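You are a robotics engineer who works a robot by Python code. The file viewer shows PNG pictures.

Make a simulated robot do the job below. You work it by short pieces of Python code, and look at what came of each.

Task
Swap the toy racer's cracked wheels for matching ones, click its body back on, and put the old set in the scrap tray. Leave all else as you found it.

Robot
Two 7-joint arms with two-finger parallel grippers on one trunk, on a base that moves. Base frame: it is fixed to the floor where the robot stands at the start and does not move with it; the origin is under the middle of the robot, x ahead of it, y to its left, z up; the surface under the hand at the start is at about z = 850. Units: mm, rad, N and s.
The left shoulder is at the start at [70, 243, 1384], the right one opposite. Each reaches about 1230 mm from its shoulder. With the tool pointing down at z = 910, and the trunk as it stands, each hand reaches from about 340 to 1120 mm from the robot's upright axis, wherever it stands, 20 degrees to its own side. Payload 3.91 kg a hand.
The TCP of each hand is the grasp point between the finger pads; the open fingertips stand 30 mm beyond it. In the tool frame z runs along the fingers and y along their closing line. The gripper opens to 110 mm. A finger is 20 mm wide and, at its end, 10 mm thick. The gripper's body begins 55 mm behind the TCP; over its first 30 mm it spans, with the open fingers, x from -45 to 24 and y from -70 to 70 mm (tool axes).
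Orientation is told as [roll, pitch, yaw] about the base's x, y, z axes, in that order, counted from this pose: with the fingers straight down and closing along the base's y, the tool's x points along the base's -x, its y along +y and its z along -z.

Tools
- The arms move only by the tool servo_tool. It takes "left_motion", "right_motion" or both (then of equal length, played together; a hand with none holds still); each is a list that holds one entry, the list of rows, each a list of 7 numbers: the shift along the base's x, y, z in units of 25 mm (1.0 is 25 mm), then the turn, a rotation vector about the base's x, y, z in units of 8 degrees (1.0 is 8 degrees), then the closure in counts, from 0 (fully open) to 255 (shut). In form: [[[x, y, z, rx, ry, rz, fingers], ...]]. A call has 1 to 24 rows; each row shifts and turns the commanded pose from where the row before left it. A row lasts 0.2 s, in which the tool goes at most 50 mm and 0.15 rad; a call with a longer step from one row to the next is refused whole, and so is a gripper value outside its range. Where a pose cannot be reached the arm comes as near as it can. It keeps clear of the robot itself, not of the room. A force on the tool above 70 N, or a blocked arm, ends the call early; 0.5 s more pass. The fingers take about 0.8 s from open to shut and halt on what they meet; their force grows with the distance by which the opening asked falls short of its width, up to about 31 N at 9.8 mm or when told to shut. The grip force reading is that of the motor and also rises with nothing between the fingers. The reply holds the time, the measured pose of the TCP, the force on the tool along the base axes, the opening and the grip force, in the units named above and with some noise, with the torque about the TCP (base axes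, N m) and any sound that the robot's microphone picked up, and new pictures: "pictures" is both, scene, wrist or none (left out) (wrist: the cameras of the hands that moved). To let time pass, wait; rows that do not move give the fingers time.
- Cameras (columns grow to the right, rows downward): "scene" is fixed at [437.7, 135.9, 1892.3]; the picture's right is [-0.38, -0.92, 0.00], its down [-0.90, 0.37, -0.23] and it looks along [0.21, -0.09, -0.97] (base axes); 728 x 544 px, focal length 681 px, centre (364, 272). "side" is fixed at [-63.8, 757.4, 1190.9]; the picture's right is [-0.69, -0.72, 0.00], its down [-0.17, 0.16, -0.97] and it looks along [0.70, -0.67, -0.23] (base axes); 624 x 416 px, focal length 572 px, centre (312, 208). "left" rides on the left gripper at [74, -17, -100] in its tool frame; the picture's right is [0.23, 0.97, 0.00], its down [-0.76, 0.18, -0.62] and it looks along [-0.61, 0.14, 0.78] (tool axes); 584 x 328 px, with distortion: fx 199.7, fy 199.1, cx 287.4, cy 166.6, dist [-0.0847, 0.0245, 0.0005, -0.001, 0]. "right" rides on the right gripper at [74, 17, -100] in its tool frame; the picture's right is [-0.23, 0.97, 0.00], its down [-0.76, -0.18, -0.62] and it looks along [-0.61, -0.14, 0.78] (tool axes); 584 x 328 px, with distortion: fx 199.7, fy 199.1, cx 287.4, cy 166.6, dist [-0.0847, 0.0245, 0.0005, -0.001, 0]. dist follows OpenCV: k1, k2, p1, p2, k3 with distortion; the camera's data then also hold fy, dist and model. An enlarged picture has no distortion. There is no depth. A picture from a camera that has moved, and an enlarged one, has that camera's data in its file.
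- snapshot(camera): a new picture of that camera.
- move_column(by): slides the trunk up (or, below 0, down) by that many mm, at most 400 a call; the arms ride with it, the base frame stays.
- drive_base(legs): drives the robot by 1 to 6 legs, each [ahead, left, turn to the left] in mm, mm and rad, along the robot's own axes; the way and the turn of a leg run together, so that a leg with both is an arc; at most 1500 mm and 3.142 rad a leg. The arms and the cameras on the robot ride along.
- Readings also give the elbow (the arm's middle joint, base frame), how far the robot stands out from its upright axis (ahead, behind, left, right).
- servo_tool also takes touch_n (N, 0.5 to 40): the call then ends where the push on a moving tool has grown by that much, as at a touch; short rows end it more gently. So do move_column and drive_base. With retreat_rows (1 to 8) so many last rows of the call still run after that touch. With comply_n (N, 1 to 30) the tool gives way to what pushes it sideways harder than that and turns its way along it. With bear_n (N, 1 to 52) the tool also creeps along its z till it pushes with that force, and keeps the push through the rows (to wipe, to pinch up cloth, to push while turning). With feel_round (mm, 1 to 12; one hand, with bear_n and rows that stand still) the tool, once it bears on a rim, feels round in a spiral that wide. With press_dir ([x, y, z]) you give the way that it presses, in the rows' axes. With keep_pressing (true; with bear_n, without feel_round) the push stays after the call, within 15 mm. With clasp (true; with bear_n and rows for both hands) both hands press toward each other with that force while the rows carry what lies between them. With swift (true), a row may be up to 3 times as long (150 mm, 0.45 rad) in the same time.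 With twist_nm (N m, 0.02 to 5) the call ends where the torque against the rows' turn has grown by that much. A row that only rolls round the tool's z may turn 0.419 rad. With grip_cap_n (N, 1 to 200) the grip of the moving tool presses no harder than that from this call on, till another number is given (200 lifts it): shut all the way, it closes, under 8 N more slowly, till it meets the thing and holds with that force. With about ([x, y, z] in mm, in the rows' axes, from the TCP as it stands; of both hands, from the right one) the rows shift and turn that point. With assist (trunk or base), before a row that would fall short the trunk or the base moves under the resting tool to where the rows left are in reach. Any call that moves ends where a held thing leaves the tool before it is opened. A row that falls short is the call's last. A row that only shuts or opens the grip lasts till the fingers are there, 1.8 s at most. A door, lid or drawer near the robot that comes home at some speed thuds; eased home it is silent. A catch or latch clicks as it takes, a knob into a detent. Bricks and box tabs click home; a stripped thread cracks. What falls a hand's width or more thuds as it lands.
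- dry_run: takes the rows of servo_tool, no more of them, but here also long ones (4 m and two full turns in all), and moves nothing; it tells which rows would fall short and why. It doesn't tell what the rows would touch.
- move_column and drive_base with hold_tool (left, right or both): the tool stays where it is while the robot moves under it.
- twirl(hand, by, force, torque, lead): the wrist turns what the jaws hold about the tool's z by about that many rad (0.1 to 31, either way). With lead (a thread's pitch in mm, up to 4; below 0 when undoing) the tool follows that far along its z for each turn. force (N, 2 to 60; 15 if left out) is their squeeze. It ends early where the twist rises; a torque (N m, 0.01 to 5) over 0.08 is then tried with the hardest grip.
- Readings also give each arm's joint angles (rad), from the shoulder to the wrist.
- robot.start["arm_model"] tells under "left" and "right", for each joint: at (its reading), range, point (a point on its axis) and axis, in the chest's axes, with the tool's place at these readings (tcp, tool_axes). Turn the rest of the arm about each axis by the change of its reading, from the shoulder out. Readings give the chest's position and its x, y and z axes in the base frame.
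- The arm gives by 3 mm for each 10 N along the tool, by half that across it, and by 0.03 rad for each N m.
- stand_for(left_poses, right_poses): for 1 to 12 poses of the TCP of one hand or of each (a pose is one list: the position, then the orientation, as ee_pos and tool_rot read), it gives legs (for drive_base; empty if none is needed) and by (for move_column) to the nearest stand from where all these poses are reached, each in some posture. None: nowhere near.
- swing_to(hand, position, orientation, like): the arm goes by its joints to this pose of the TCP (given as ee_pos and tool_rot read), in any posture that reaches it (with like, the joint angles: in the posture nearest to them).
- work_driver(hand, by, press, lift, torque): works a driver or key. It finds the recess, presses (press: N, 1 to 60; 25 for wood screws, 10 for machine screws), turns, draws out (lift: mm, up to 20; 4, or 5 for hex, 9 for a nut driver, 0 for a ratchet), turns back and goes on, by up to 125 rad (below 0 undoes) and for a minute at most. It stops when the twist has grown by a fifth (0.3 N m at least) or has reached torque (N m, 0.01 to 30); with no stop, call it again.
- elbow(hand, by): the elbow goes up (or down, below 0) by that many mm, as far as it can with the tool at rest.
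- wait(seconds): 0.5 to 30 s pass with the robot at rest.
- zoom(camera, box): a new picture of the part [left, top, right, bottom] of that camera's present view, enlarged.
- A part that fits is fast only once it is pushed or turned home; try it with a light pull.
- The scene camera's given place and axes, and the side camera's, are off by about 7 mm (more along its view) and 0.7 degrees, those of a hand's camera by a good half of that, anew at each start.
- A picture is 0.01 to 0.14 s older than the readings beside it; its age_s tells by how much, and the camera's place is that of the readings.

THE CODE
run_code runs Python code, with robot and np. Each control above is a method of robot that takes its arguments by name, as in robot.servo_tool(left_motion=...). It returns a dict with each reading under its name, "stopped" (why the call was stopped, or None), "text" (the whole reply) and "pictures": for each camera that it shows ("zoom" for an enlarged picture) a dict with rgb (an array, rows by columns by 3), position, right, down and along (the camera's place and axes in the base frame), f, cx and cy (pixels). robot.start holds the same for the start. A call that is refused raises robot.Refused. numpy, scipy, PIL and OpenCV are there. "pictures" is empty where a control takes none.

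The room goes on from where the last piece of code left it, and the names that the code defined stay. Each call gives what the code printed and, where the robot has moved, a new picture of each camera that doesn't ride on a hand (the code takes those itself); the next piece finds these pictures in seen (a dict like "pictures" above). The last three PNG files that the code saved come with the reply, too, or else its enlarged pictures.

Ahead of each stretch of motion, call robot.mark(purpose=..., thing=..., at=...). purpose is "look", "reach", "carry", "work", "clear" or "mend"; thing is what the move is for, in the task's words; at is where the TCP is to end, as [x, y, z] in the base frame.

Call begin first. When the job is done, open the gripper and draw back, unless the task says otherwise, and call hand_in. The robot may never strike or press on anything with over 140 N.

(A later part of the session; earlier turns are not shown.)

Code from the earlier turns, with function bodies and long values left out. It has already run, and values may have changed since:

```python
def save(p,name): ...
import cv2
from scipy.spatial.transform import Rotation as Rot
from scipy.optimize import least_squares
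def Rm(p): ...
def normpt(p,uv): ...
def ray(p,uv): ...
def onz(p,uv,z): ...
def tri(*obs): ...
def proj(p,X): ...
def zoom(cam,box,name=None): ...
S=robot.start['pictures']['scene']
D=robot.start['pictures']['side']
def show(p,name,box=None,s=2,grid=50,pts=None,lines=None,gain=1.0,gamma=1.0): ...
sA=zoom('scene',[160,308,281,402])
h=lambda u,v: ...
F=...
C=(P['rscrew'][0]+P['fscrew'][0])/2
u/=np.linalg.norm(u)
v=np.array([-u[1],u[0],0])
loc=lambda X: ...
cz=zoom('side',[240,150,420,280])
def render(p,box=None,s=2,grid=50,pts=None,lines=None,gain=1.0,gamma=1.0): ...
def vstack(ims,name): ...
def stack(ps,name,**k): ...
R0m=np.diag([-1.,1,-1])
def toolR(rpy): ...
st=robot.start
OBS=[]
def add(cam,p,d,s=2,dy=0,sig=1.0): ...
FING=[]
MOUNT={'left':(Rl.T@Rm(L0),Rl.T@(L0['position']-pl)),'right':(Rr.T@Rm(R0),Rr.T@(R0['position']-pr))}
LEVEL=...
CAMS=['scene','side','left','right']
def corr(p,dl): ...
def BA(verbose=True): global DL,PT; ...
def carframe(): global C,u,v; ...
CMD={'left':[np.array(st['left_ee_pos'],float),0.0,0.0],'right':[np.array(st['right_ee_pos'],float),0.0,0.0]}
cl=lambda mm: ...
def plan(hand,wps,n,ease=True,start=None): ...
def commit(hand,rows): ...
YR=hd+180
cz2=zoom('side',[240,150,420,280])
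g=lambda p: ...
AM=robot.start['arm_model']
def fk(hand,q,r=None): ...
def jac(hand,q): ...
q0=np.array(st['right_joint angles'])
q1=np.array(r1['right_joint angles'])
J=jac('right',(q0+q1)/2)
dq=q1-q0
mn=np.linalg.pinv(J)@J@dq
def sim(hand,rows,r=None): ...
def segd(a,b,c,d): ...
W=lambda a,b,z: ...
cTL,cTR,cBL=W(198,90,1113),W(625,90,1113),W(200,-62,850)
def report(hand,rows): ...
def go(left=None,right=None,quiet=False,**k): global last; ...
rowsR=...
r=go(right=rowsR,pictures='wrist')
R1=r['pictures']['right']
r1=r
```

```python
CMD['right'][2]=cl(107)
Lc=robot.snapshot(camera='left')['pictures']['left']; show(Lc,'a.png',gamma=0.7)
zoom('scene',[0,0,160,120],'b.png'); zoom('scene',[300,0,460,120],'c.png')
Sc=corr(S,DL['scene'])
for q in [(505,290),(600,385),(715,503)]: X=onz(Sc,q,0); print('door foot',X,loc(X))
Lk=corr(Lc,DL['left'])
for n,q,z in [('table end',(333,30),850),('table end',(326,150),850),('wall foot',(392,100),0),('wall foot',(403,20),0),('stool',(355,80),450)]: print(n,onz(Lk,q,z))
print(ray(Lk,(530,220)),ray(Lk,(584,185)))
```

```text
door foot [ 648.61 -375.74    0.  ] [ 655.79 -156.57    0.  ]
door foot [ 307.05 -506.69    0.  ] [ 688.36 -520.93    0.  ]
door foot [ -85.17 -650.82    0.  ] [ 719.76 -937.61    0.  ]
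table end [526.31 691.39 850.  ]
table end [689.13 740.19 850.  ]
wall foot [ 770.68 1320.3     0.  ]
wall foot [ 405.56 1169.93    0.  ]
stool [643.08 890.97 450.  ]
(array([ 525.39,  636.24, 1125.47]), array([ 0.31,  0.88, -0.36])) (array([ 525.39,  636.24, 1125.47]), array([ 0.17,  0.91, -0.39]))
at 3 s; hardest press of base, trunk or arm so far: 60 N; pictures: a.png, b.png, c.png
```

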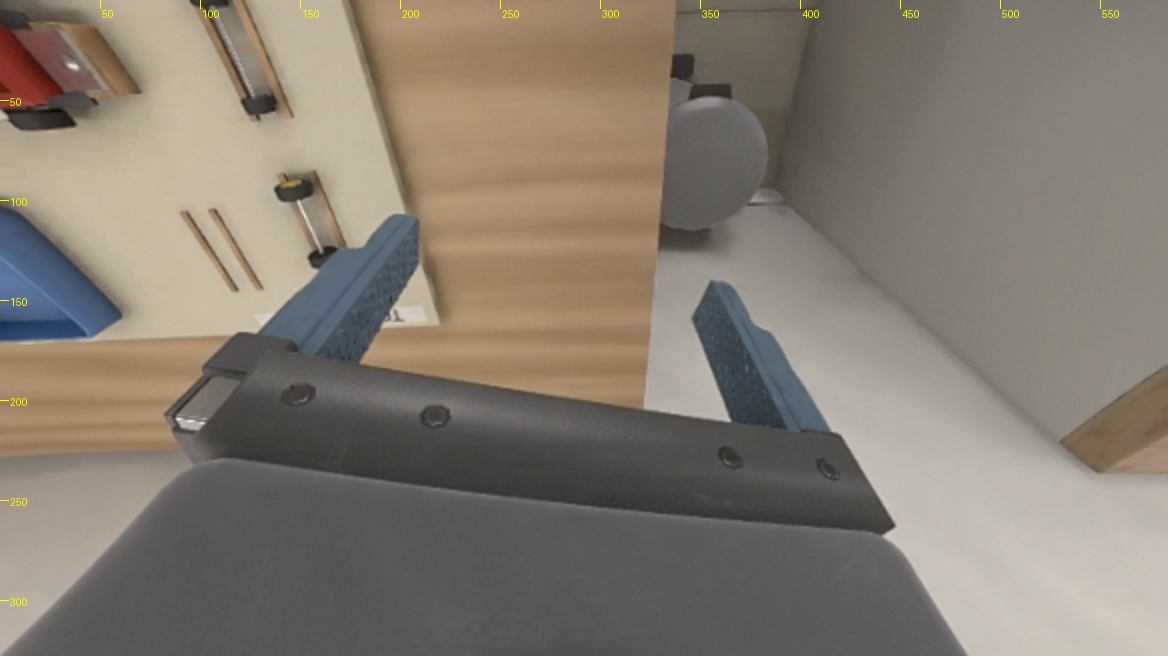

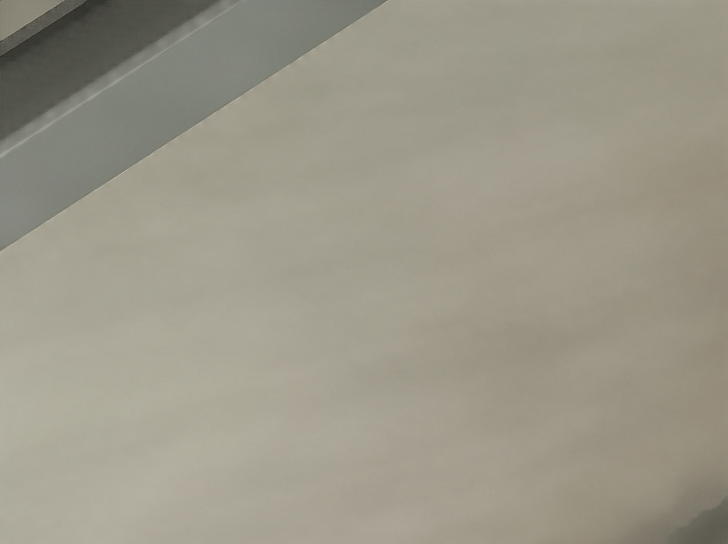

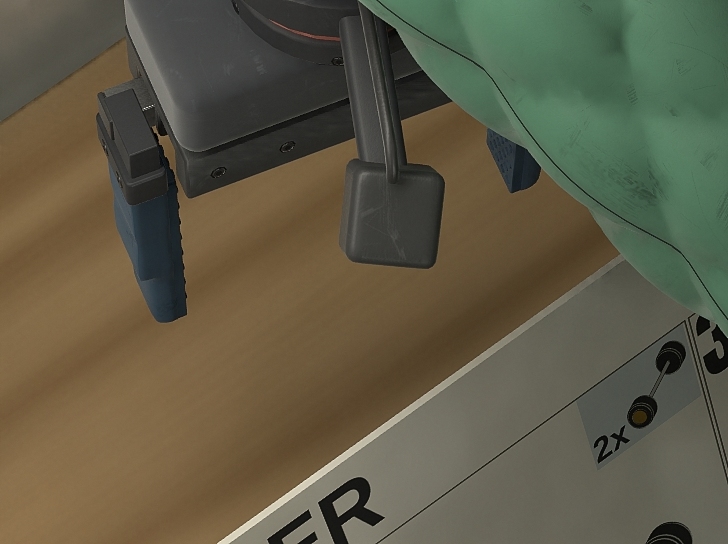

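```python
robot.mark(purpose='mend',thing="room for the right elbow, to reach the racer's body",at=[916.,26.,1063.])
last=robot.drive_base(legs=[[0,90,0]]); print(last['text'])
for hand in('left','right'):
    CMD[hand][0]=np.array(last[hand+'_ee_pos'],float); CMD[hand][1]=np.degrees(last[hand+'_tool_rot'][2])
```

```text
t: 5.0
left_ee_pos: [599.3, 738.1, 1022.8]
left_tool_rot: [-0.003, 0.005, -0.001]
left_wrist_force: [0.5, 1.1, 0.3]
left_moment: [0.03, -0.02, 0.0]
left_opening: 110.2
left_gripper_force: 0.2
left_joint angles: [-0.026, 1.173, 0.037, 1.874, 1.187, -1.689, 0.267]
left_elbow: [100.4, 834.4, 1174.5]
right_ee_pos: [914.1, 24.3, 1063.1]
right_tool_rot: [-0.008, 0.001, 0.004]
right_wrist_force: [-0.6, -0.6, -0.3]
right_moment: [-0.02, 0.02, -0.06]
right_opening: 107.0
right_gripper_force: 0.1
right_joint angles: [0.902, 0.178, -0.618, 1.346, 0.635, -2.004, 0.597]
right_elbow: [509.7, -225.8, 1077.9]
trunk travel left (down, up): [-829.0, 111.0]
robot x, y, heading: [-0.9, 90.2, -0.0]
stands out: [981.0, 270.0, 837.0, 405.0]
chest position: [11.5, 97.2, 1383.4]
chest axes: [[1.0, 0.0001, -0.0085], [-0.0001, 1.0, -0.0048], [0.0085, 0.0048, 1.0]]
hardest press of base, trunk or arm so far: 60 N
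stops so far: 2
at 5 s; hardest press of base, trunk or arm so far: 60 N; pictures: scene, side
```

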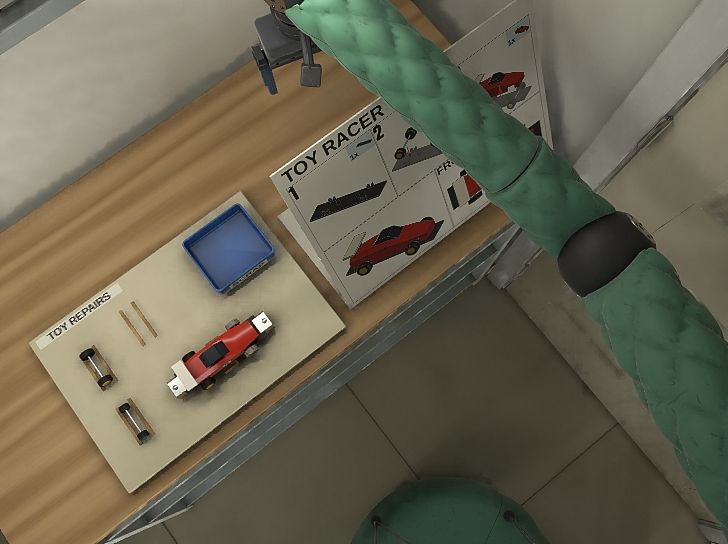

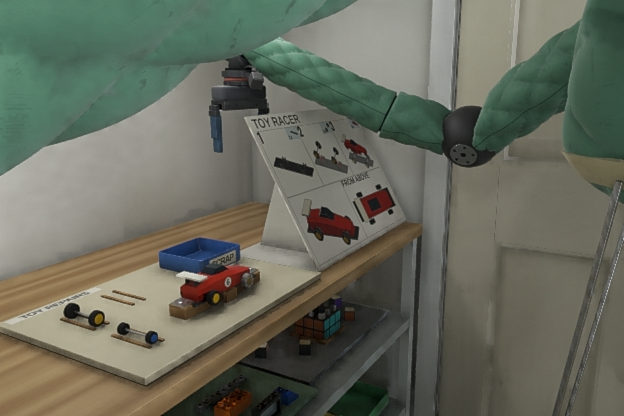

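```python
Dc=corr(D,DL['side']); X,e=tri((Sc,(270,177)),(Dc,(245,118))); print(loc(X),e); print(loc(CMD['right'][0]))
rowsR,X=plan('right',[(W(200,205,1058),24,50),(W(88,158,1052),56,90),(W(22,68,1030),85,cl(62)),(W(0,0,975),YR,cl(62))],20)
for row in rowsR: row[3]=float(np.degrees(0.008)/8/len(rowsR))
report('right',rowsR); print(robot.dry_run(right_motion=[rowsR])['text'])
```

```text
[ 197.01   89.81 1113.15] [0.5, 0.5]
[ 343.59  208.18 1063.1 ]
tcp [ 339.  209. 1063.] elbow [ 471. -248. 1076.] fore-card 95 hand-card 115 [ 0.9   0.17 -0.62  1.34  0.64 -2.    0.59]
tcp [ 325.  211. 1063.] elbow [ 465. -245. 1077.] fore-card 94 hand-card 117 [ 0.91  0.16 -0.63  1.34  0.64 -2.    0.58]
tcp [ 305.  212. 1062.] elbow [ 455. -240. 1077.] fore-card 93 hand-card 118 [ 0.91  0.14 -0.65  1.34  0.64 -2.    0.56]
tcp [ 279.  213. 1061.] elbow [ 444. -235. 1078.] fore-card 92 hand-card 119 [ 0.91  0.12 -0.68  1.34  0.65 -1.99  0.52]
tcp [ 250.  211. 1060.] elbow [ 433. -231. 1078.] fore-card 92 hand-card 117 [ 0.92  0.1  -0.7   1.34  0.66 -1.99  0.48]
tcp [ 222.  208. 1059.] elbow [ 422. -227. 1079.] fore-card 91 hand-card 114 [ 0.92  0.08 -0.73  1.35  0.67 -1.98  0.42]
tcp [ 195.  204. 1058.] elbow [ 412. -223. 1079.] fore-card 91 hand-card 110 [ 0.92  0.06 -0.76  1.35  0.68 -1.98  0.36]
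tcp [ 167.  197. 1057.] elbow [ 403. -220. 1080.] fore-card 92 hand-card 107 [ 0.93  0.05 -0.8   1.36  0.7  -1.98  0.29]
tcp [ 138.  187. 1056.] elbow [ 395. -218. 1079.] fore-card 94 hand-card 110 [ 0.93  0.03 -0.83  1.38  0.72 -1.97  0.21]
tcp [ 112.  175. 1054.] elbow [ 389. -218. 1078.] fore-card 96 hand-card 117 [ 0.93  0.02 -0.87  1.4   0.74 -1.97  0.12]
tcp [  89.  159. 1052.] elbow [ 386. -218. 1076.] fore-card 101 hand-card 125 [ 0.92  0.02 -0.9   1.44  0.76 -1.97  0.04]
tcp [  70.  140. 1049.] elbow [ 385. -221. 1072.] fore-card 109 hand-card 135 [ 0.91  0.02 -0.94  1.48  0.78 -1.97 -0.04]
tcp [  51.  117. 1044.] elbow [ 384. -226. 1066.] fore-card 121 hand-card 148 [ 0.9   0.02 -0.97  1.52  0.8  -1.97 -0.11]
tcp [  34.   93. 1038.] elbow [ 386. -231. 1059.] fore-card 136 hand-card 162 [ 0.89  0.03 -1.01  1.57  0.82 -1.97 -0.18]
tcp [  22.   69. 1030.] elbow [ 390. -237. 1053.] fore-card 149 hand-card 175 [ 0.88  0.04 -1.04  1.62  0.83 -1.97 -0.25]
tcp [  15.   47. 1019.] elbow [ 396. -244. 1046.] fore-card 160 hand-card 183 [ 0.86  0.06 -1.07  1.66  0.85 -1.96 -0.33]
tcp [   8.   27. 1003.] elbow [ 402. -252. 1039.] fore-card 167 hand-card 190 [ 0.85  0.07 -1.11  1.7   0.85 -1.94 -0.4 ]
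tcp [  4.  13. 989.] elbow [ 407. -258. 1034.] fore-card 172 hand-card 195 [ 0.84  0.09 -1.14  1.72  0.85 -1.92 -0.45]
tcp [  1.   3. 979.] elbow [ 410. -262. 1030.] fore-card 175 hand-card 198 [ 0.83  0.09 -1.16  1.73  0.85 -1.9  -0.49]
tcp [  0.   0. 975.] elbow [ 411. -263. 1029.] fore-card 176 hand-card 199 [ 0.83  0.1  -1.17  1.73  0.85 -1.9  -0.5 ]
max step 30.339195488916953 1.00871271312373
every row is in reach
at 5 s; hardest press of base, trunk or arm so far: 60 N; pictures: scene, side
```

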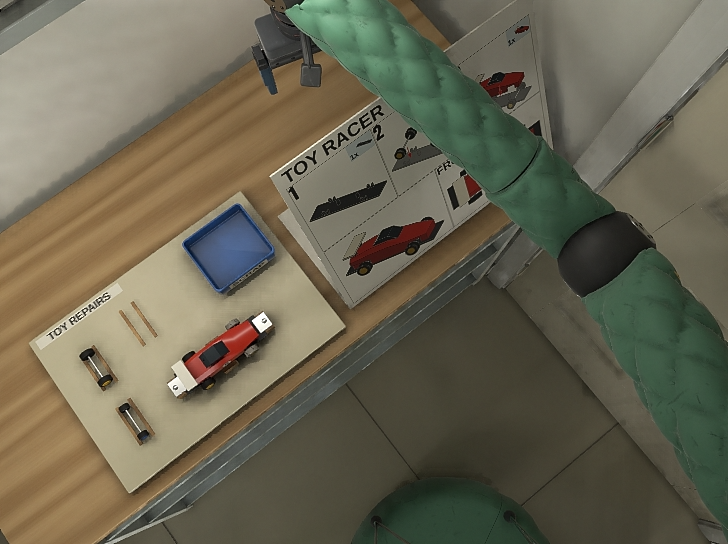

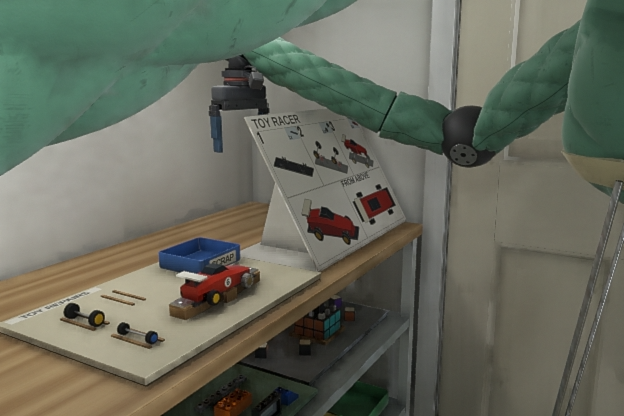

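```python
for i,row in enumerate(rowsR): row[3]=float(np.degrees(0.008)/8/2) if i<2 else 0.
robot.mark(purpose='reach',thing="racer's body",at=[float(C[0]),float(C[1]),913.])
r=go(right=rowsR,pictures='wrist'); R1=r['pictures']['right']; r1=r; show(R1,'a.png',gamma=0.7)
```

```text
t: 10.1
left_ee_pos: [599.6, 737.9, 1024.5]
left_tool_rot: [-0.003, 0.003, -0.001]
left_wrist_force: [-0.7, 0.0, -0.2]
left_moment: [-0.01, -0.01, -0.02]
left_opening: 110.2
left_gripper_force: 0.1
left_joint angles: [-0.021, 1.171, 0.031, 1.874, 1.183, -1.689, 0.267]
left_elbow: [104.0, 828.3, 1176.5]
right_ee_pos: [618.4, 296.6, 977.7]
right_tool_rot: [-0.001, -0.001, 1.845]
right_wrist_force: [0.4, -0.2, 0.4]
right_moment: [0.04, 0.01, -0.03]
right_opening: 61.0
right_gripper_force: 0.0
right_joint angles: [1.045, 0.159, -1.405, 1.735, 1.056, -1.71, -0.353]
right_elbow: [541.9, -201.3, 1119.1]
right joints allow a turn about the tool's z of: [3.491, -2.793]
trunk travel left (down, up): [-829.0, 111.0]
robot x, y, heading: [-0.9, 90.0, -0.0]
stands out: [680.0, 270.0, 837.0, 354.0]
chest position: [10.9, 97.3, 1383.9]
chest axes: [[1.0, -0.0002, -0.0077], [0.0002, 1.0, -0.0051], [0.0077, 0.005, 1.0]]
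hardest press of base, trunk or arm so far: 60 N
stops so far: 2
CMD {'left': [array([ 599.3,  738.1, 1022.8]), np.float64(-0.057295779513082325), 0.0], 'right': [array([619.91, 297.88, 975.  ]), np.float64(105.86836365025461), np.float64(111.0)]}
at 10 s; hardest press of base, trunk or arm so far: 60 N; pictures: scene, side, a.png
```

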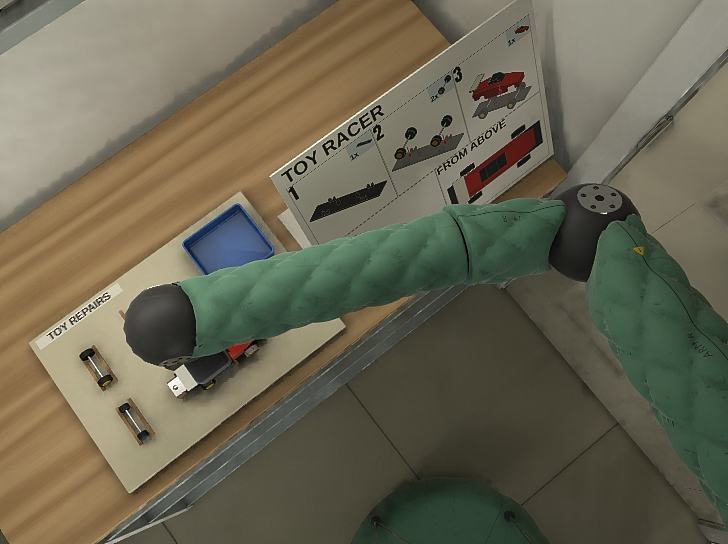

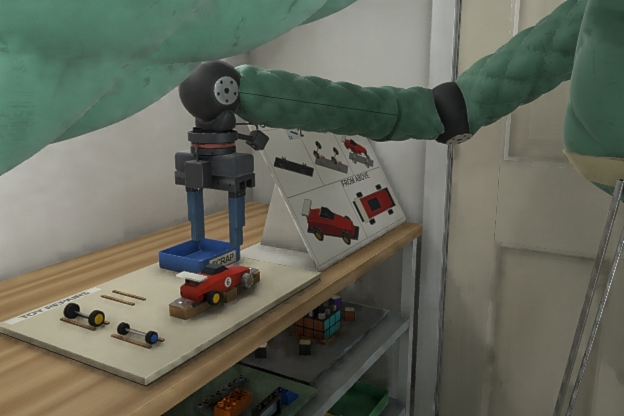

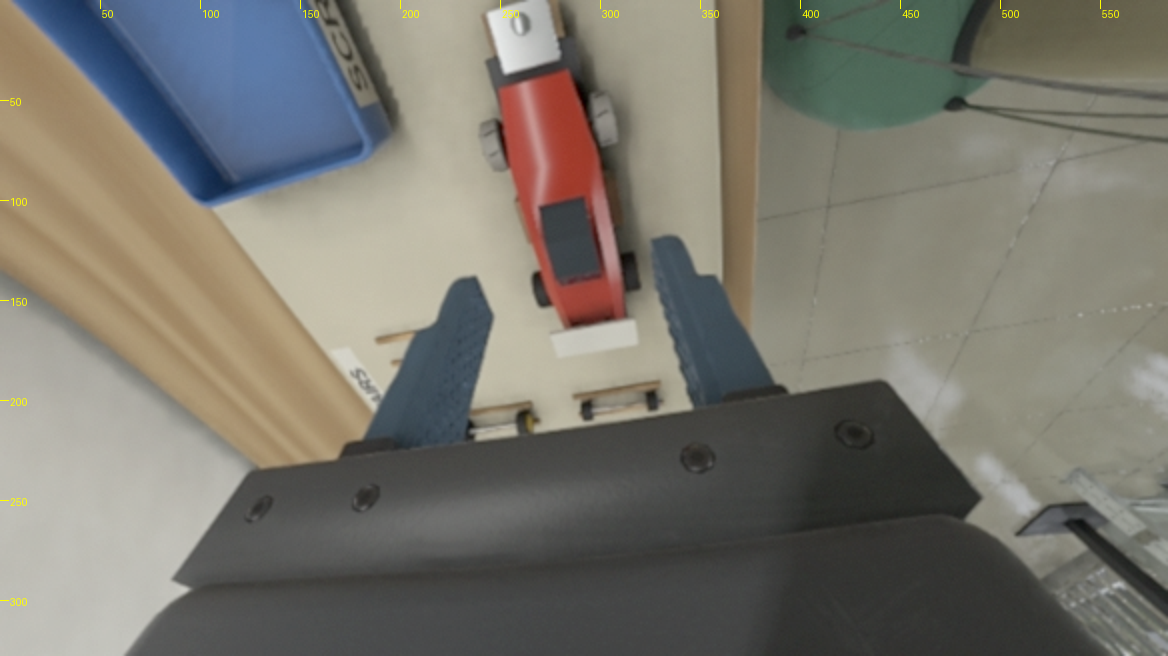

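```python
ra=zoom('right',[185,0,355,96]); rb=zoom('right',[200,88,370,184])
def ov(cam,p,names): q=corr(p,DL[cam]); return [proj(q,PT[k]) for k in names]
carn=[k for k in F if k in PT]
vstack([render(ra,gamma=0.8),render(rb,gamma=0.8)],'a.png')
for k in carn: print(k,2*ov('right',ra,[k])[0],2*ov('right',rb,[k])[0]+[0,654])
sd=zoom('side',[165,215,275,310]); show(sd,'b.png',gamma=0.7)
Rr=toolR(r1['right_tool_rot']); pr=np.array(r1['right_ee_pos'])
print(Rr.T@(R1['position']-pr),MOUNT['right'][1],ra['position'],R1['position'], Rot.from_matrix(MOUNT['right'][0].T@Rr.T@Rm(R1)).as_rotvec()*1000)
for sx in(1,-1):
    for sy in (1,-1): print(sx,sy,2*proj(corr(sd,DL['side']),pr+Rr@[sx*9.7,sy*30.8,30]))
```

```text
rplate_nr [ 829.87 1117.74] [ 742.77 1217.52]
rplate_fr [ 715.56 1138.11] [ 619.23 1239.54]
rscrew [ 766.18 1106.33] [ 673.94 1205.19]
fscrew [498.7   61.58] [384.85  76.05]
fplate_nf [576.47 -39.05] [468.9 -32.7]
roof_rf [620.34 917.92] [ 516.31 1001.57]
roof_rn [758.68 889.68] [665.83 971.04]
roof_fn [732.2  775.74] [637.21 847.9 ]
roof_ff [584.25 807.37] [477.31 882.08]
cab_rf [638.65 942.66] [ 536.11 1028.3 ]
cab_rn [769.18 916.18] [677.18 999.68]
cab_fn [709.44 652.9 ] [612.62 715.14]
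ch_rn [ 849.28 1041.39] [ 763.75 1135.  ]
ch_fn [670.28 108.02] [570.29 126.24]
blk_tr [838.5  738.57] [752.1  807.72]
blk_br [829.34 704.62] [742.2  771.03]
hub_r [883.86 889.57] [801.12 970.92]
hub_f [804.14 388.44] [714.96 429.31]
six [789.98 708.1 ] [699.66 774.8 ]
sp_rf [ 632.9  1163.76] [ 529.89 1267.26]
sp_rn [ 882.31 1121.  ] [ 799.45 1221.04]
sp_fn [ 869.18 1044.31] [ 785.26 1138.16]
sp_ff [ 606.34 1093.87] [ 501.18 1191.72]
[  72.65   17.87 -100.99] [  74.42   17.62 -102.02] [ 620.8  221.7 1078.6] [ 620.8  221.7 1078.6] [-0.28 -0.28  0.74]
1 1 [786.09 253.27]
1 -1 [500.42 200.67]
-1 1 [713.3  282.81]
-1 -1 [424.72 228.15]
at 10 s; hardest press of base, trunk or arm so far: 60 N; pictures: a.png, b.png
```

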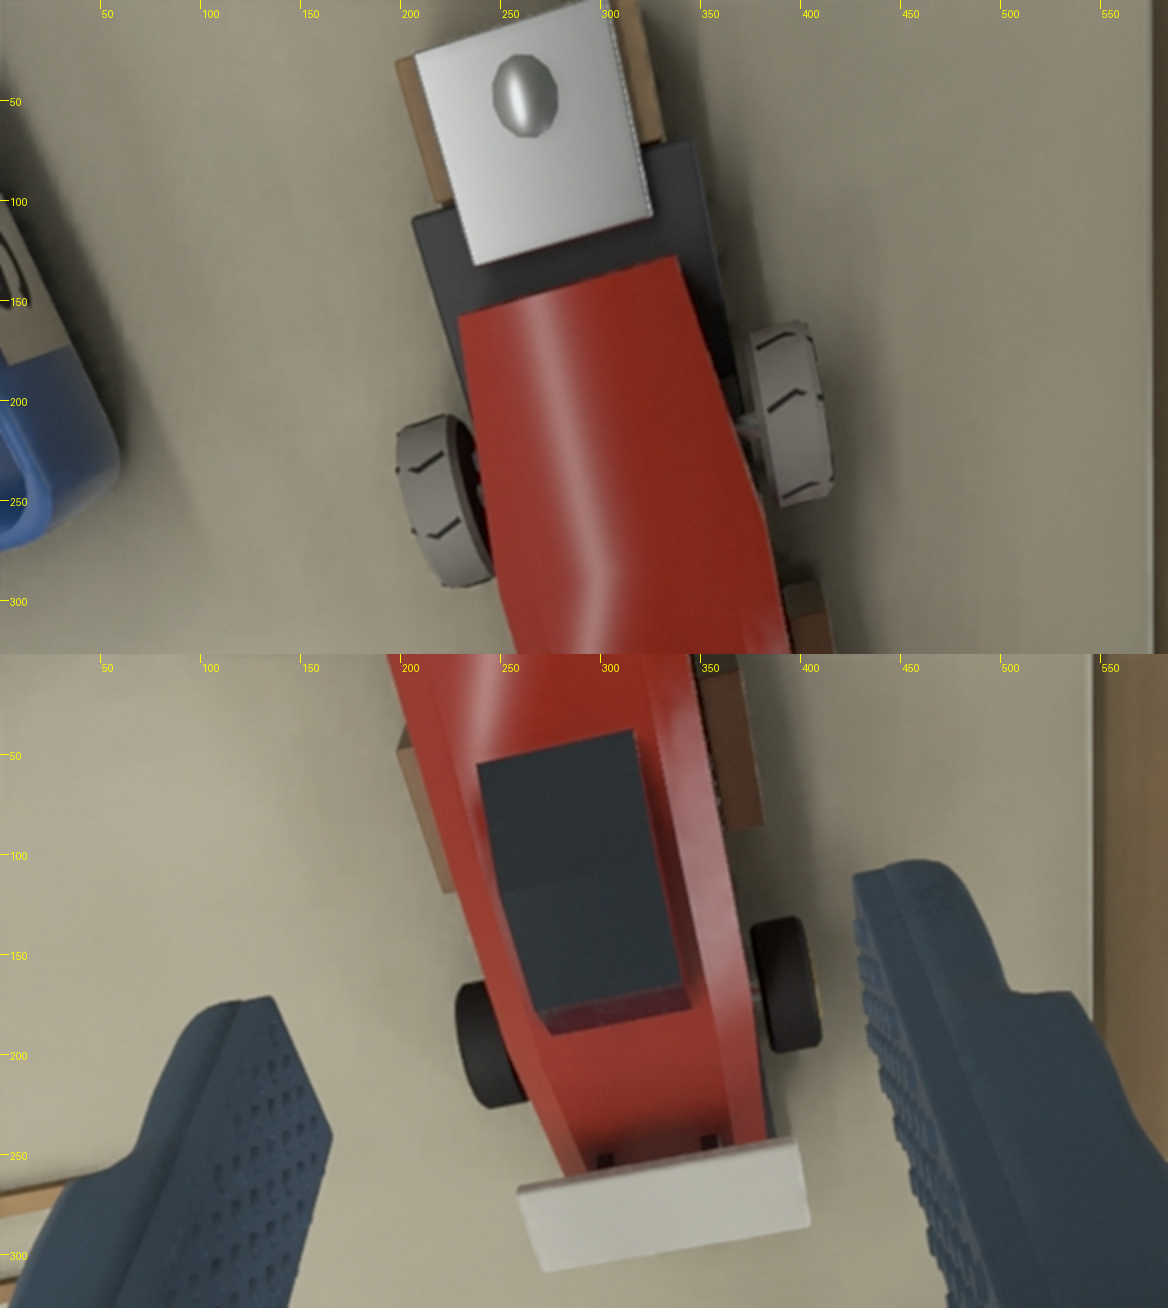

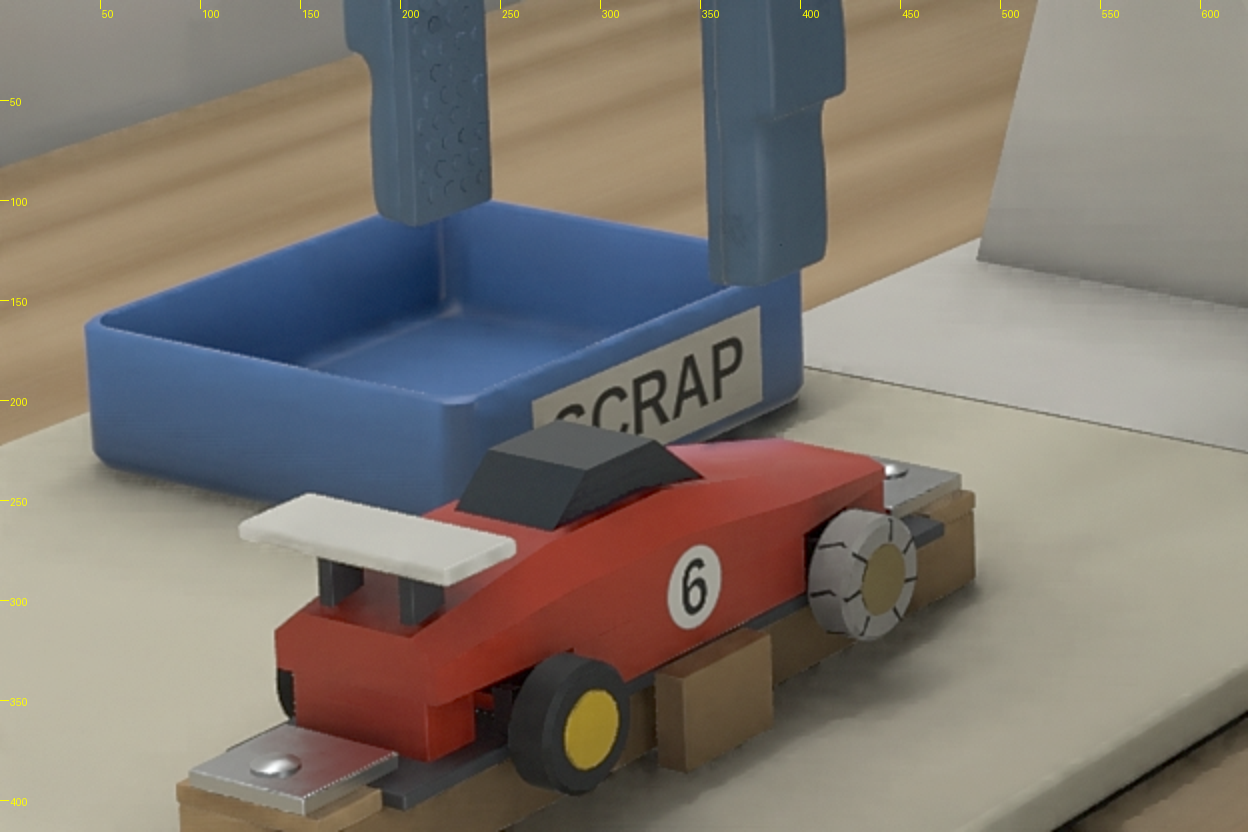

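```python
MOUNT['right']=(MOUNT['right'][0],np.array([73.7,17.2,-100.3])); MOUNT['left']=(MOUNT['left'][0],np.array([73.7,-17.2,-100.3]))
def tcp_of(hand,p):
    R=Rm(p)@MOUNT[hand][0].T; return np.array(p['position'])-R@MOUNT[hand][1],R
def rpy(R): return np.degrees(Rot.from_matrix(R@R0m).as_euler('xyz'))
add('right',ra,{'fscrew':(525,96),'ch_fn':(690,139),'fplate_ff':(414,55),'fplate_fr':(475,265),'fplate_nr':(649,215),'ch_ff':(412,219),'nose_f':(459,317),'nose_n':(676,256)})
add('scene',sA,{'fplate_ff':(1224,47),'fplate_fr':(1091,147),'fplate_nr':(1196,289),'ch_ff':(1104,81),'nose_f':(1043,144),'nose_n':(1170,316),'cab_ff':(744,374)})
add('right',rb,{'cab_fn':(633,730),'cab_ff':(477,764),'roof_rf':(537,1011),'roof_rn':(683,984),'cab_rf':(553,1035),'cab_rn':(691,1008),'blk_tr':(764,824)},dy=654)
add('side',sd,{'fplate_nf':(960,475),'roof_rf':(491,451),'roof_rn':(588,470),'cab_fn':(704,478)})
FING+= [('right',rb,1,-1,61,h(271,996-654)),('right',rb,-1,-1,61,h(333,1136-654)),('right',rb,1,1,61,h(853,875-654))]
t1,Rt1=tcp_of('right',R1); print(t1,rpy(Rt1))
FIX=[('side',sd,t1,Rt1,1,-1,61,h(492,198)),('side',sd,t1,Rt1,-1,-1,61,h(415,226)),('side',sd,t1,Rt1,-1,1,61,h(710,281))]
LEVEL[1]+=['fplate_ff','fplate_fr','fplate_nr']; LEVEL[4]+=['ch_ff']
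def BA(verbose=True):
    global DL,PT,VW,GG
    cnt={}
    for o in OBS: cnt.setdefault(o[2],[]).append(o)
    names=[k for k in cnt if max(np.linalg.norm(o[1]['position']-cnt[k][0][1]['position']) for o in cnt[k])>15]; idx={k:i for i,k in enumerate(names)}
    obs=[o for o in OBS if o[2] in idx]
    X0=np.array([tri(*[(corr(o[1],DL[o[0]]),o[3]) for o in cnt[k]])[0] for k in names])
    N=np.array([normpt(o[1],o[3])[:2] for o in obs]); Rs=np.array([Rm(o[1]) for o in obs]); Ps=np.array([o[1]['position'] for o in obs])
    ci=np.array([CAMS.index(o[0]) for o in obs]); pi=np.array([idx[o[2]] for o in obs]); Wt=np.array([o[1]['f']/o[4] for o in obs])
    keys=[]; vi=[]
    for o in obs:
        if o[0] in('scene','side'): vi.append(-1); continue
        for j,(c,pp) in enumerate(keys):
            if c==o[0] and np.linalg.norm(pp-o[1]['position'])<1.5: vi.append(j);break
        else: keys.append((o[0],o[1]['position'])); vi.append(len(keys)-1)
    vi=np.array(vi); nv=len(keys)
    FN=[normpt(f[1],f[5])[:2] for f in FING]
    def res(x,parts=False):
        dl=x[:24].reshape(4,6); g=x[24:27]; V=np.vstack([x[27:27+6*nv].reshape(nv,6),np.zeros(6)]); X=x[27+6*nv:].reshape(-1,3)
        dd=dl[ci]+V[vi]; Rd=Rot.from_rotvec(dd[:,3:]).as_matrix(); Rc=Rot.from_rotvec(dl[:,3:]).as_matrix()
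        c=np.einsum('nji,nj->ni',Rs,X[pi]-Ps)-dd[:,:3]; c=np.einsum('nji,nj->ni',Rd,c)
        r1=((c[:,:2]/c[:,2:]-N)*Wt[:,None])
        r2=[]; tip=lambda sx,sy,op:np.array([sx*(9.7+g[0]),sy*(op/2+0.3+g[1]),30+g[2]])
        for f,n in zip(FING,FN):
            Rmn,tm=MOUNT[f[0]]; j=CAMS.index(f[0])
            c=Rc[j].T@(Rmn.T@(tip(*f[2:5])-tm)-dl[j,:3]); r2.append((c[:2]/c[2]-n)*f[1]['f']/1.2)
        for cam,p,t,R,sx,sy,op,uv in FIX:
            j=CAMS.index(cam); c=Rc[j].T@(Rm(p).T@(t+R@tip(sx,sy,op)-p['position'])-dl[j,:3]); r2.append((c[:2]/c[2]-normpt(p,uv)[:2])*p['f']/1.5)
        pri=np.concatenate([dl[0]/[5,5,8,.009,.009,.009],dl[1]/[5,5,8,.009,.009,.009],dl[2]/[3,3,4,.006,.006,.006],dl[3]/[3,3,4,.006,.006,.006],g/[.5,.7,.5],(V[:-1]/[.25,.25,.25,.001,.001,.001]).ravel()])
        r3=[]
        for G in LEVEL:
            z=np.array([X[idx[k],2] for k in G if k in idx]); r3+=list((z-z.mean())/0.15)
        if parts: return r1,np.array(r2)
        return np.concatenate([r1.ravel(),np.ravel(r2),pri,r3])
    x0=np.concatenate([np.concatenate([DL[c] for c in CAMS]),np.zeros(3+6*nv),X0.ravel()])
    s=least_squares(res,x0,x_scale='jac',loss='soft_l1',f_scale=2)
    DL=dict(zip(CAMS,s.x[:24].reshape(4,6))); PT=dict(zip(names,s.x[27+6*nv:].reshape(-1,3))); GG=s.x[24:27]
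    r1,r2=res(s.x,True); cov=np.linalg.inv(s.jac.T@s.jac); sdv=np.sqrt(np.diag(cov))[27+6*nv:].reshape(-1,3)
    if verbose:
        for c in CAMS: print(c,DL[c][:3],np.degrees(DL[c][3:]))
        print('g',s.x[24:27],'rms',np.sqrt((r1**2).mean()),np.sqrt((r2**2).mean()),'sd',sdv[idx['fscrew']])
        print('views',s.x[27:27+6*nv].reshape(nv,6)*[1,1,1,1000,1000,1000])
        for o,r in zip(obs,r1):
            if np.abs(r).max()>2.2: print('  bad',o[0],o[2],r)
BA(); carframe()
for k in ['hub_f','hub_r','six','ch_rn','ch_fn','ch_ff','roof_rn','roof_rf','cab_fn','cab_ff','nose_f','nose_n','blk_tr','jig_bn','yhub','yax_f','Cn']: print(k,PT[k],loc(PT[k]))
print('tcp',loc(t1))
```

```text
[617.5  297.46 978.41] [ -0.05  -0.08 105.67]
scene [-0.84  5.22 -6.63] [-0.15 -0.28 -0.22]
side [-4.83  0.61  6.21] [0.34 0.35 0.04]
left [ 2.88  1.45 -3.82] [0.11 0.07 0.08]
right [ 2.53 -2.29  4.44] [0.18 0.14 0.01]
g [-0.03  0.61 -0.02] rms 0.41517818477144003 0.33257650427335783 sd [0.42 0.44 0.64]
views [[ 0.03 -0.12 -0.03  0.32 -0.05  0.4 ]
 [-0.07 -0.05 -0.01  0.2  -0.2   0.03]]
car [617.31 298.77 884.2 ] -74.25127581461534
hub_f [600.01 253.07 881.41] [ 39.29 -29.06 881.41]
hub_r [578.44 328.99 881.47] [-39.64 -29.22 881.47]
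six [598.74 293.76 890.94] [ -0.22 -19.24 890.94]
ch_rn [580.09 363.43 879.45] [-72.33 -18.28 879.45]
ch_fn [619.23 224.23 879.47] [ 72.27 -18.39 879.47]
ch_ff [654.93 234.14 879.46] [ 72.41  18.66 879.46]
roof_rn [602.88 311.57 914.95] [-16.23 -10.42 914.95]
roof_rf [622.79 317.14 914.74] [-16.19  10.26 914.74]
cab_fn [611.55 281.59 904.  ] [ 14.98 -10.21 904.  ]
cab_ff [631.53 287.04 903.53] [ 15.15  10.49 903.53]
nose_f [647.99 243.45 889.5 ] [ 61.58  14.51 889.5 ]
nose_n [620.5  235.65 891.11] [ 61.62 -14.07 891.11]
blk_tr [589.31 302.95 879.64] [-11.63 -25.82 879.64]
jig_bn [579.81 378.57 863.25] [-86.98 -14.44 863.25]
yhub [641.78 471.46 873.83] [-159.57   70.42  873.83]
yax_f [689.47 485.05 873.96] [-159.7   120.01  873.96]
Cn [640.54 459.6  865.37] [-148.48   66.01  865.37]
tcp [  1.32  -0.18 978.41]
at 10 s; hardest press of base, trunk or arm so far: 60 N; pictures: none, as the robot has not moved
```

```python
hd=np.degrees(np.arctan2(u[1],u[0])); YR=hd+180; YL=hd
CMD['right'][0]=t1.copy(); CMD['right'][1]=rpy(Rt1)[2]
still=lambda c,n:[[0.,0,0,0,0,0,float(c)] for _ in range(n)]
GB=W(0,0.1,914)
rows,X=plan('right',[(GB,YR,cl(54))],6)
robot.mark(purpose='reach',thing="racer's body",at=GB.tolist())
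r2=go(right=rows+still(255,1),pictures='wrist'); R2=r2['pictures']['right']; show(R2,'a.png',gamma=0.7)
t2,Rt2=tcp_of('right',R2); print(t2,loc(t2),rpy(Rt2))
sd2=zoom('side',[163,255,267,324]); show(sd2,'b.png',gamma=0.7)
rb2=zoom('right',[180,0,420,220])
```

```text
t: 12.6
left_ee_pos: [599.7, 738.1, 1024.4]
left_tool_rot: [-0.003, 0.005, -0.001]
left_wrist_force: [-0.2, 0.0, -0.6]
left_moment: [-0.03, 0.01, 0.01]
left_opening: 110.2
left_gripper_force: 0.0
left_joint angles: [-0.021, 1.171, 0.03, 1.874, 1.183, -1.689, 0.267]
left_elbow: [104.0, 828.3, 1176.5]
right_ee_pos: [619.9, 296.3, 912.7]
right_tool_rot: [0.001, -0.003, 1.846]
right_wrist_force: [-0.5, -0.2, 0.2]
right_moment: [0.01, 0.01, -0.01]
right_opening: 37.4
right_gripper_force: 30.7
right_joint angles: [0.99, 0.157, -1.449, 1.674, 0.998, -1.637, -0.387]
right_elbow: [523.9, -203.1, 1090.9]
right joints allow a turn about the tool's z of: [3.84, -2.793]
trunk travel left (down, up): [-829.0, 111.0]
robot x, y, heading: [-0.9, 90.0, -0.0]
stands out: [679.0, 270.0, 837.0, 354.0]
chest position: [10.9, 97.5, 1383.9]
chest axes: [[1.0, -0.0002, -0.0077], [0.0002, 1.0, -0.0052], [0.0077, 0.0052, 1.0]]
hardest press of base, trunk or arm so far: 60 N
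stops so far: 2
CMD {'left': [array([ 599.3,  738.1, 1022.8]), np.float64(-0.057295779513082325), 0.0], 'right': [array([617.41, 298.8 , 914.  ]), np.float64(105.74872418538466), np.float64(255.0)]}
[617.09 298.11 912.59] [  0.58  -0.39 912.59] [  0.31  -0.14 105.64]
at 13 s; hardest press of base, trunk or arm so far: 60 N; pictures: scene, side, a.png, b.png
```

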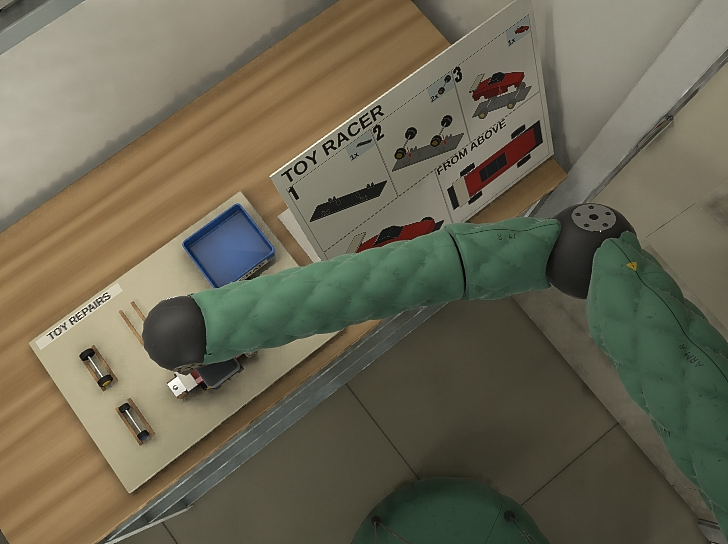

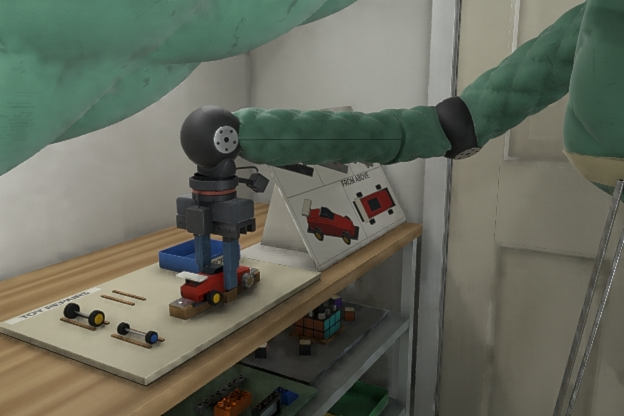

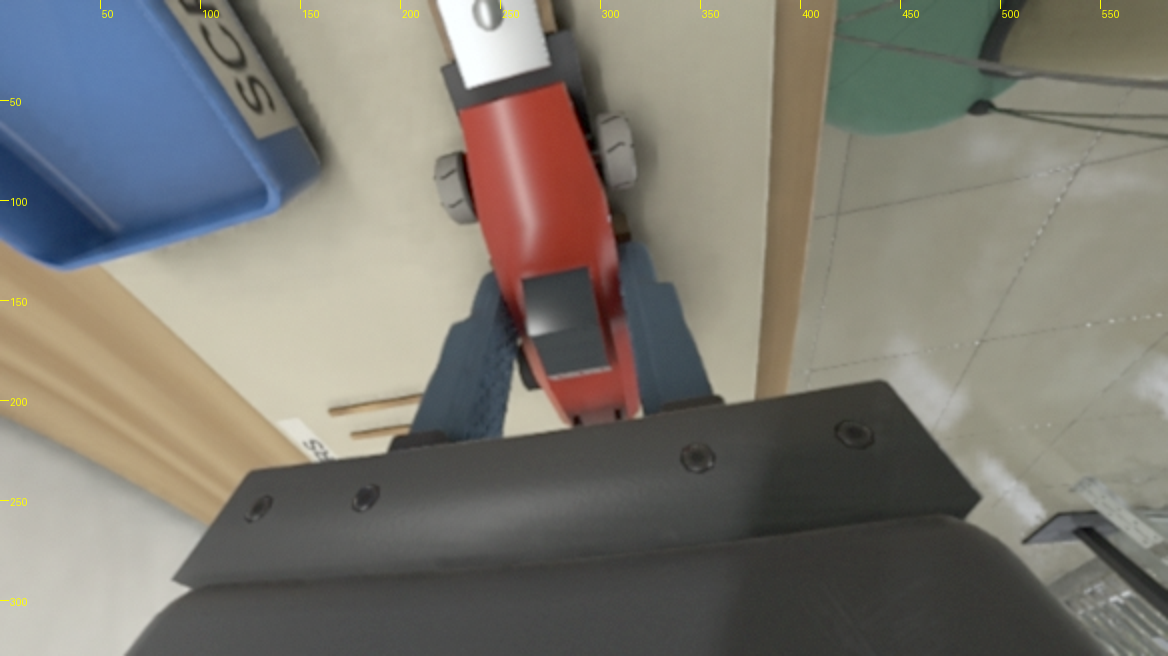

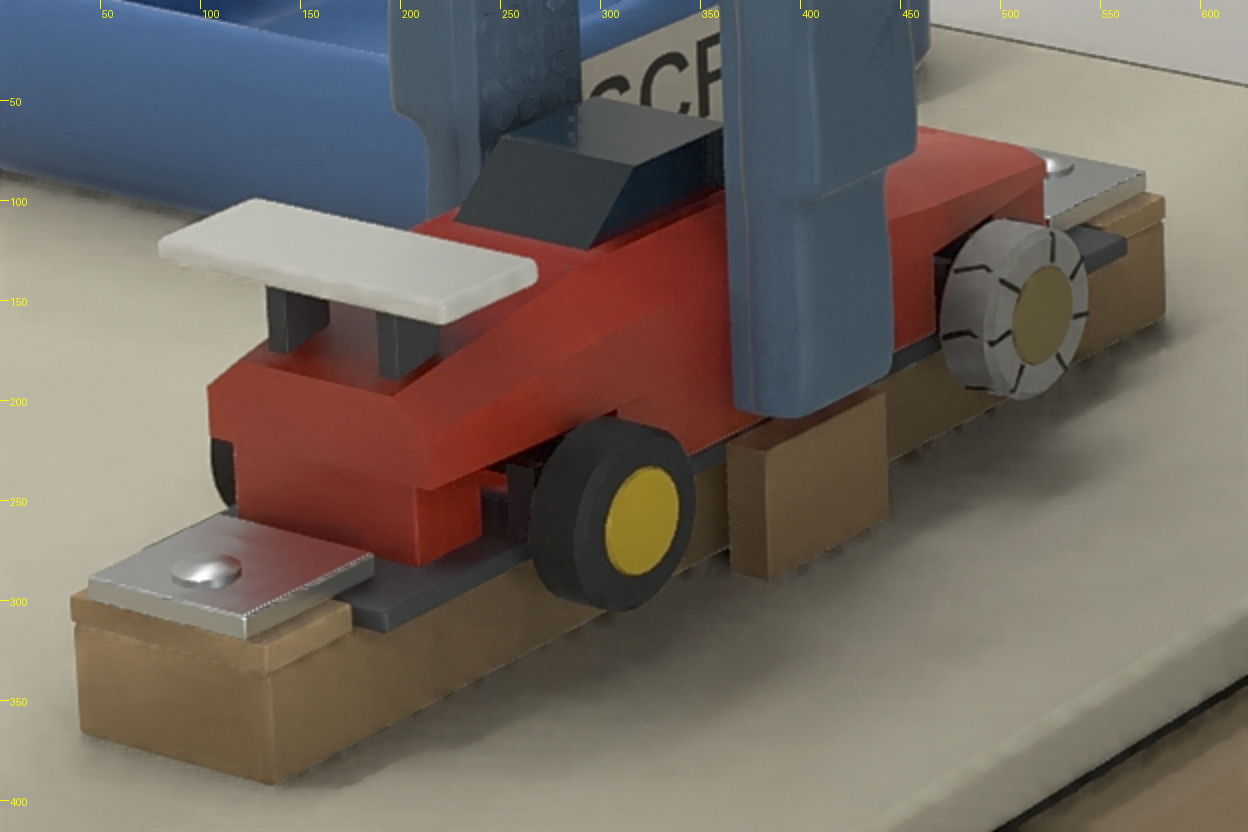

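```python
def zrows(dzs,c): return [[0.,0.,float(d)/25,0.,0.,0.,float(c)] for d in dzs]
robot.mark(purpose='work',thing="racer's body",at=[float(GB[0]),float(GB[1]),954.])
r3=go(right=zrows([2,3,3,4,5,8,9,6],255),pictures='wrist'); R3=r3['pictures']['right']; show(R3,'a.png',gamma=0.7)
t3,Rt3=tcp_of('right',R3); print(t3,loc(t3),rpy(Rt3))
sd3=zoom('side',[160,235,275,324]); show(sd3,'b.png',gamma=0.6)
rb3=zoom('right',[180,0,420,220])
```

```text
t: 14.7
left_ee_pos: [599.6, 738.0, 1024.4]
left_tool_rot: [-0.003, 0.005, -0.001]
left_wrist_force: [-0.1, -0.5, 1.2]
left_moment: [-0.02, 0.02, 0.01]
left_opening: 110.2
left_gripper_force: 0.0
left_joint angles: [-0.021, 1.171, 0.03, 1.874, 1.183, -1.689, 0.267]
left_elbow: [104.0, 828.3, 1176.5]
right_ee_pos: [617.8, 299.5, 951.4]
right_tool_rot: [0.001, -0.003, 1.846]
right_wrist_force: [0.4, 1.1, -0.7]
right_moment: [-0.01, -0.02, -0.02]
right_opening: 37.4
right_gripper_force: 30.8
right_joint angles: [1.019, 0.157, -1.419, 1.712, 1.031, -1.684, -0.368]
right_elbow: [533.2, -198.5, 1104.9]
right joints allow a turn about the tool's z of: [3.665, -2.793]
trunk travel left (down, up): [-829.0, 111.0]
robot x, y, heading: [-0.9, 90.0, -0.0]
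stands out: [679.0, 270.0, 837.0, 353.0]
chest position: [10.9, 97.4, 1383.9]
chest axes: [[1.0, -0.0002, -0.0077], [0.0002, 1.0, -0.0051], [0.0077, 0.0051, 1.0]]
heard: pop
hardest press of base, trunk or arm so far: 60 N
stops so far: 2
CMD {'left': [array([ 599.3,  738.1, 1022.8]), np.float64(-0.057295779513082325), 0.0], 'right': [array([617.41, 298.8 , 954.  ]), np.float64(105.74872418538466), np.float64(255.0)]}
[615.39 299.33 952.01] [ -1.06  -1.7  952.01] [  0.3   -0.16 105.65]
at 15 s; hardest press of base, trunk or arm so far: 60 N; pictures: scene, side, a.png, b.png
```

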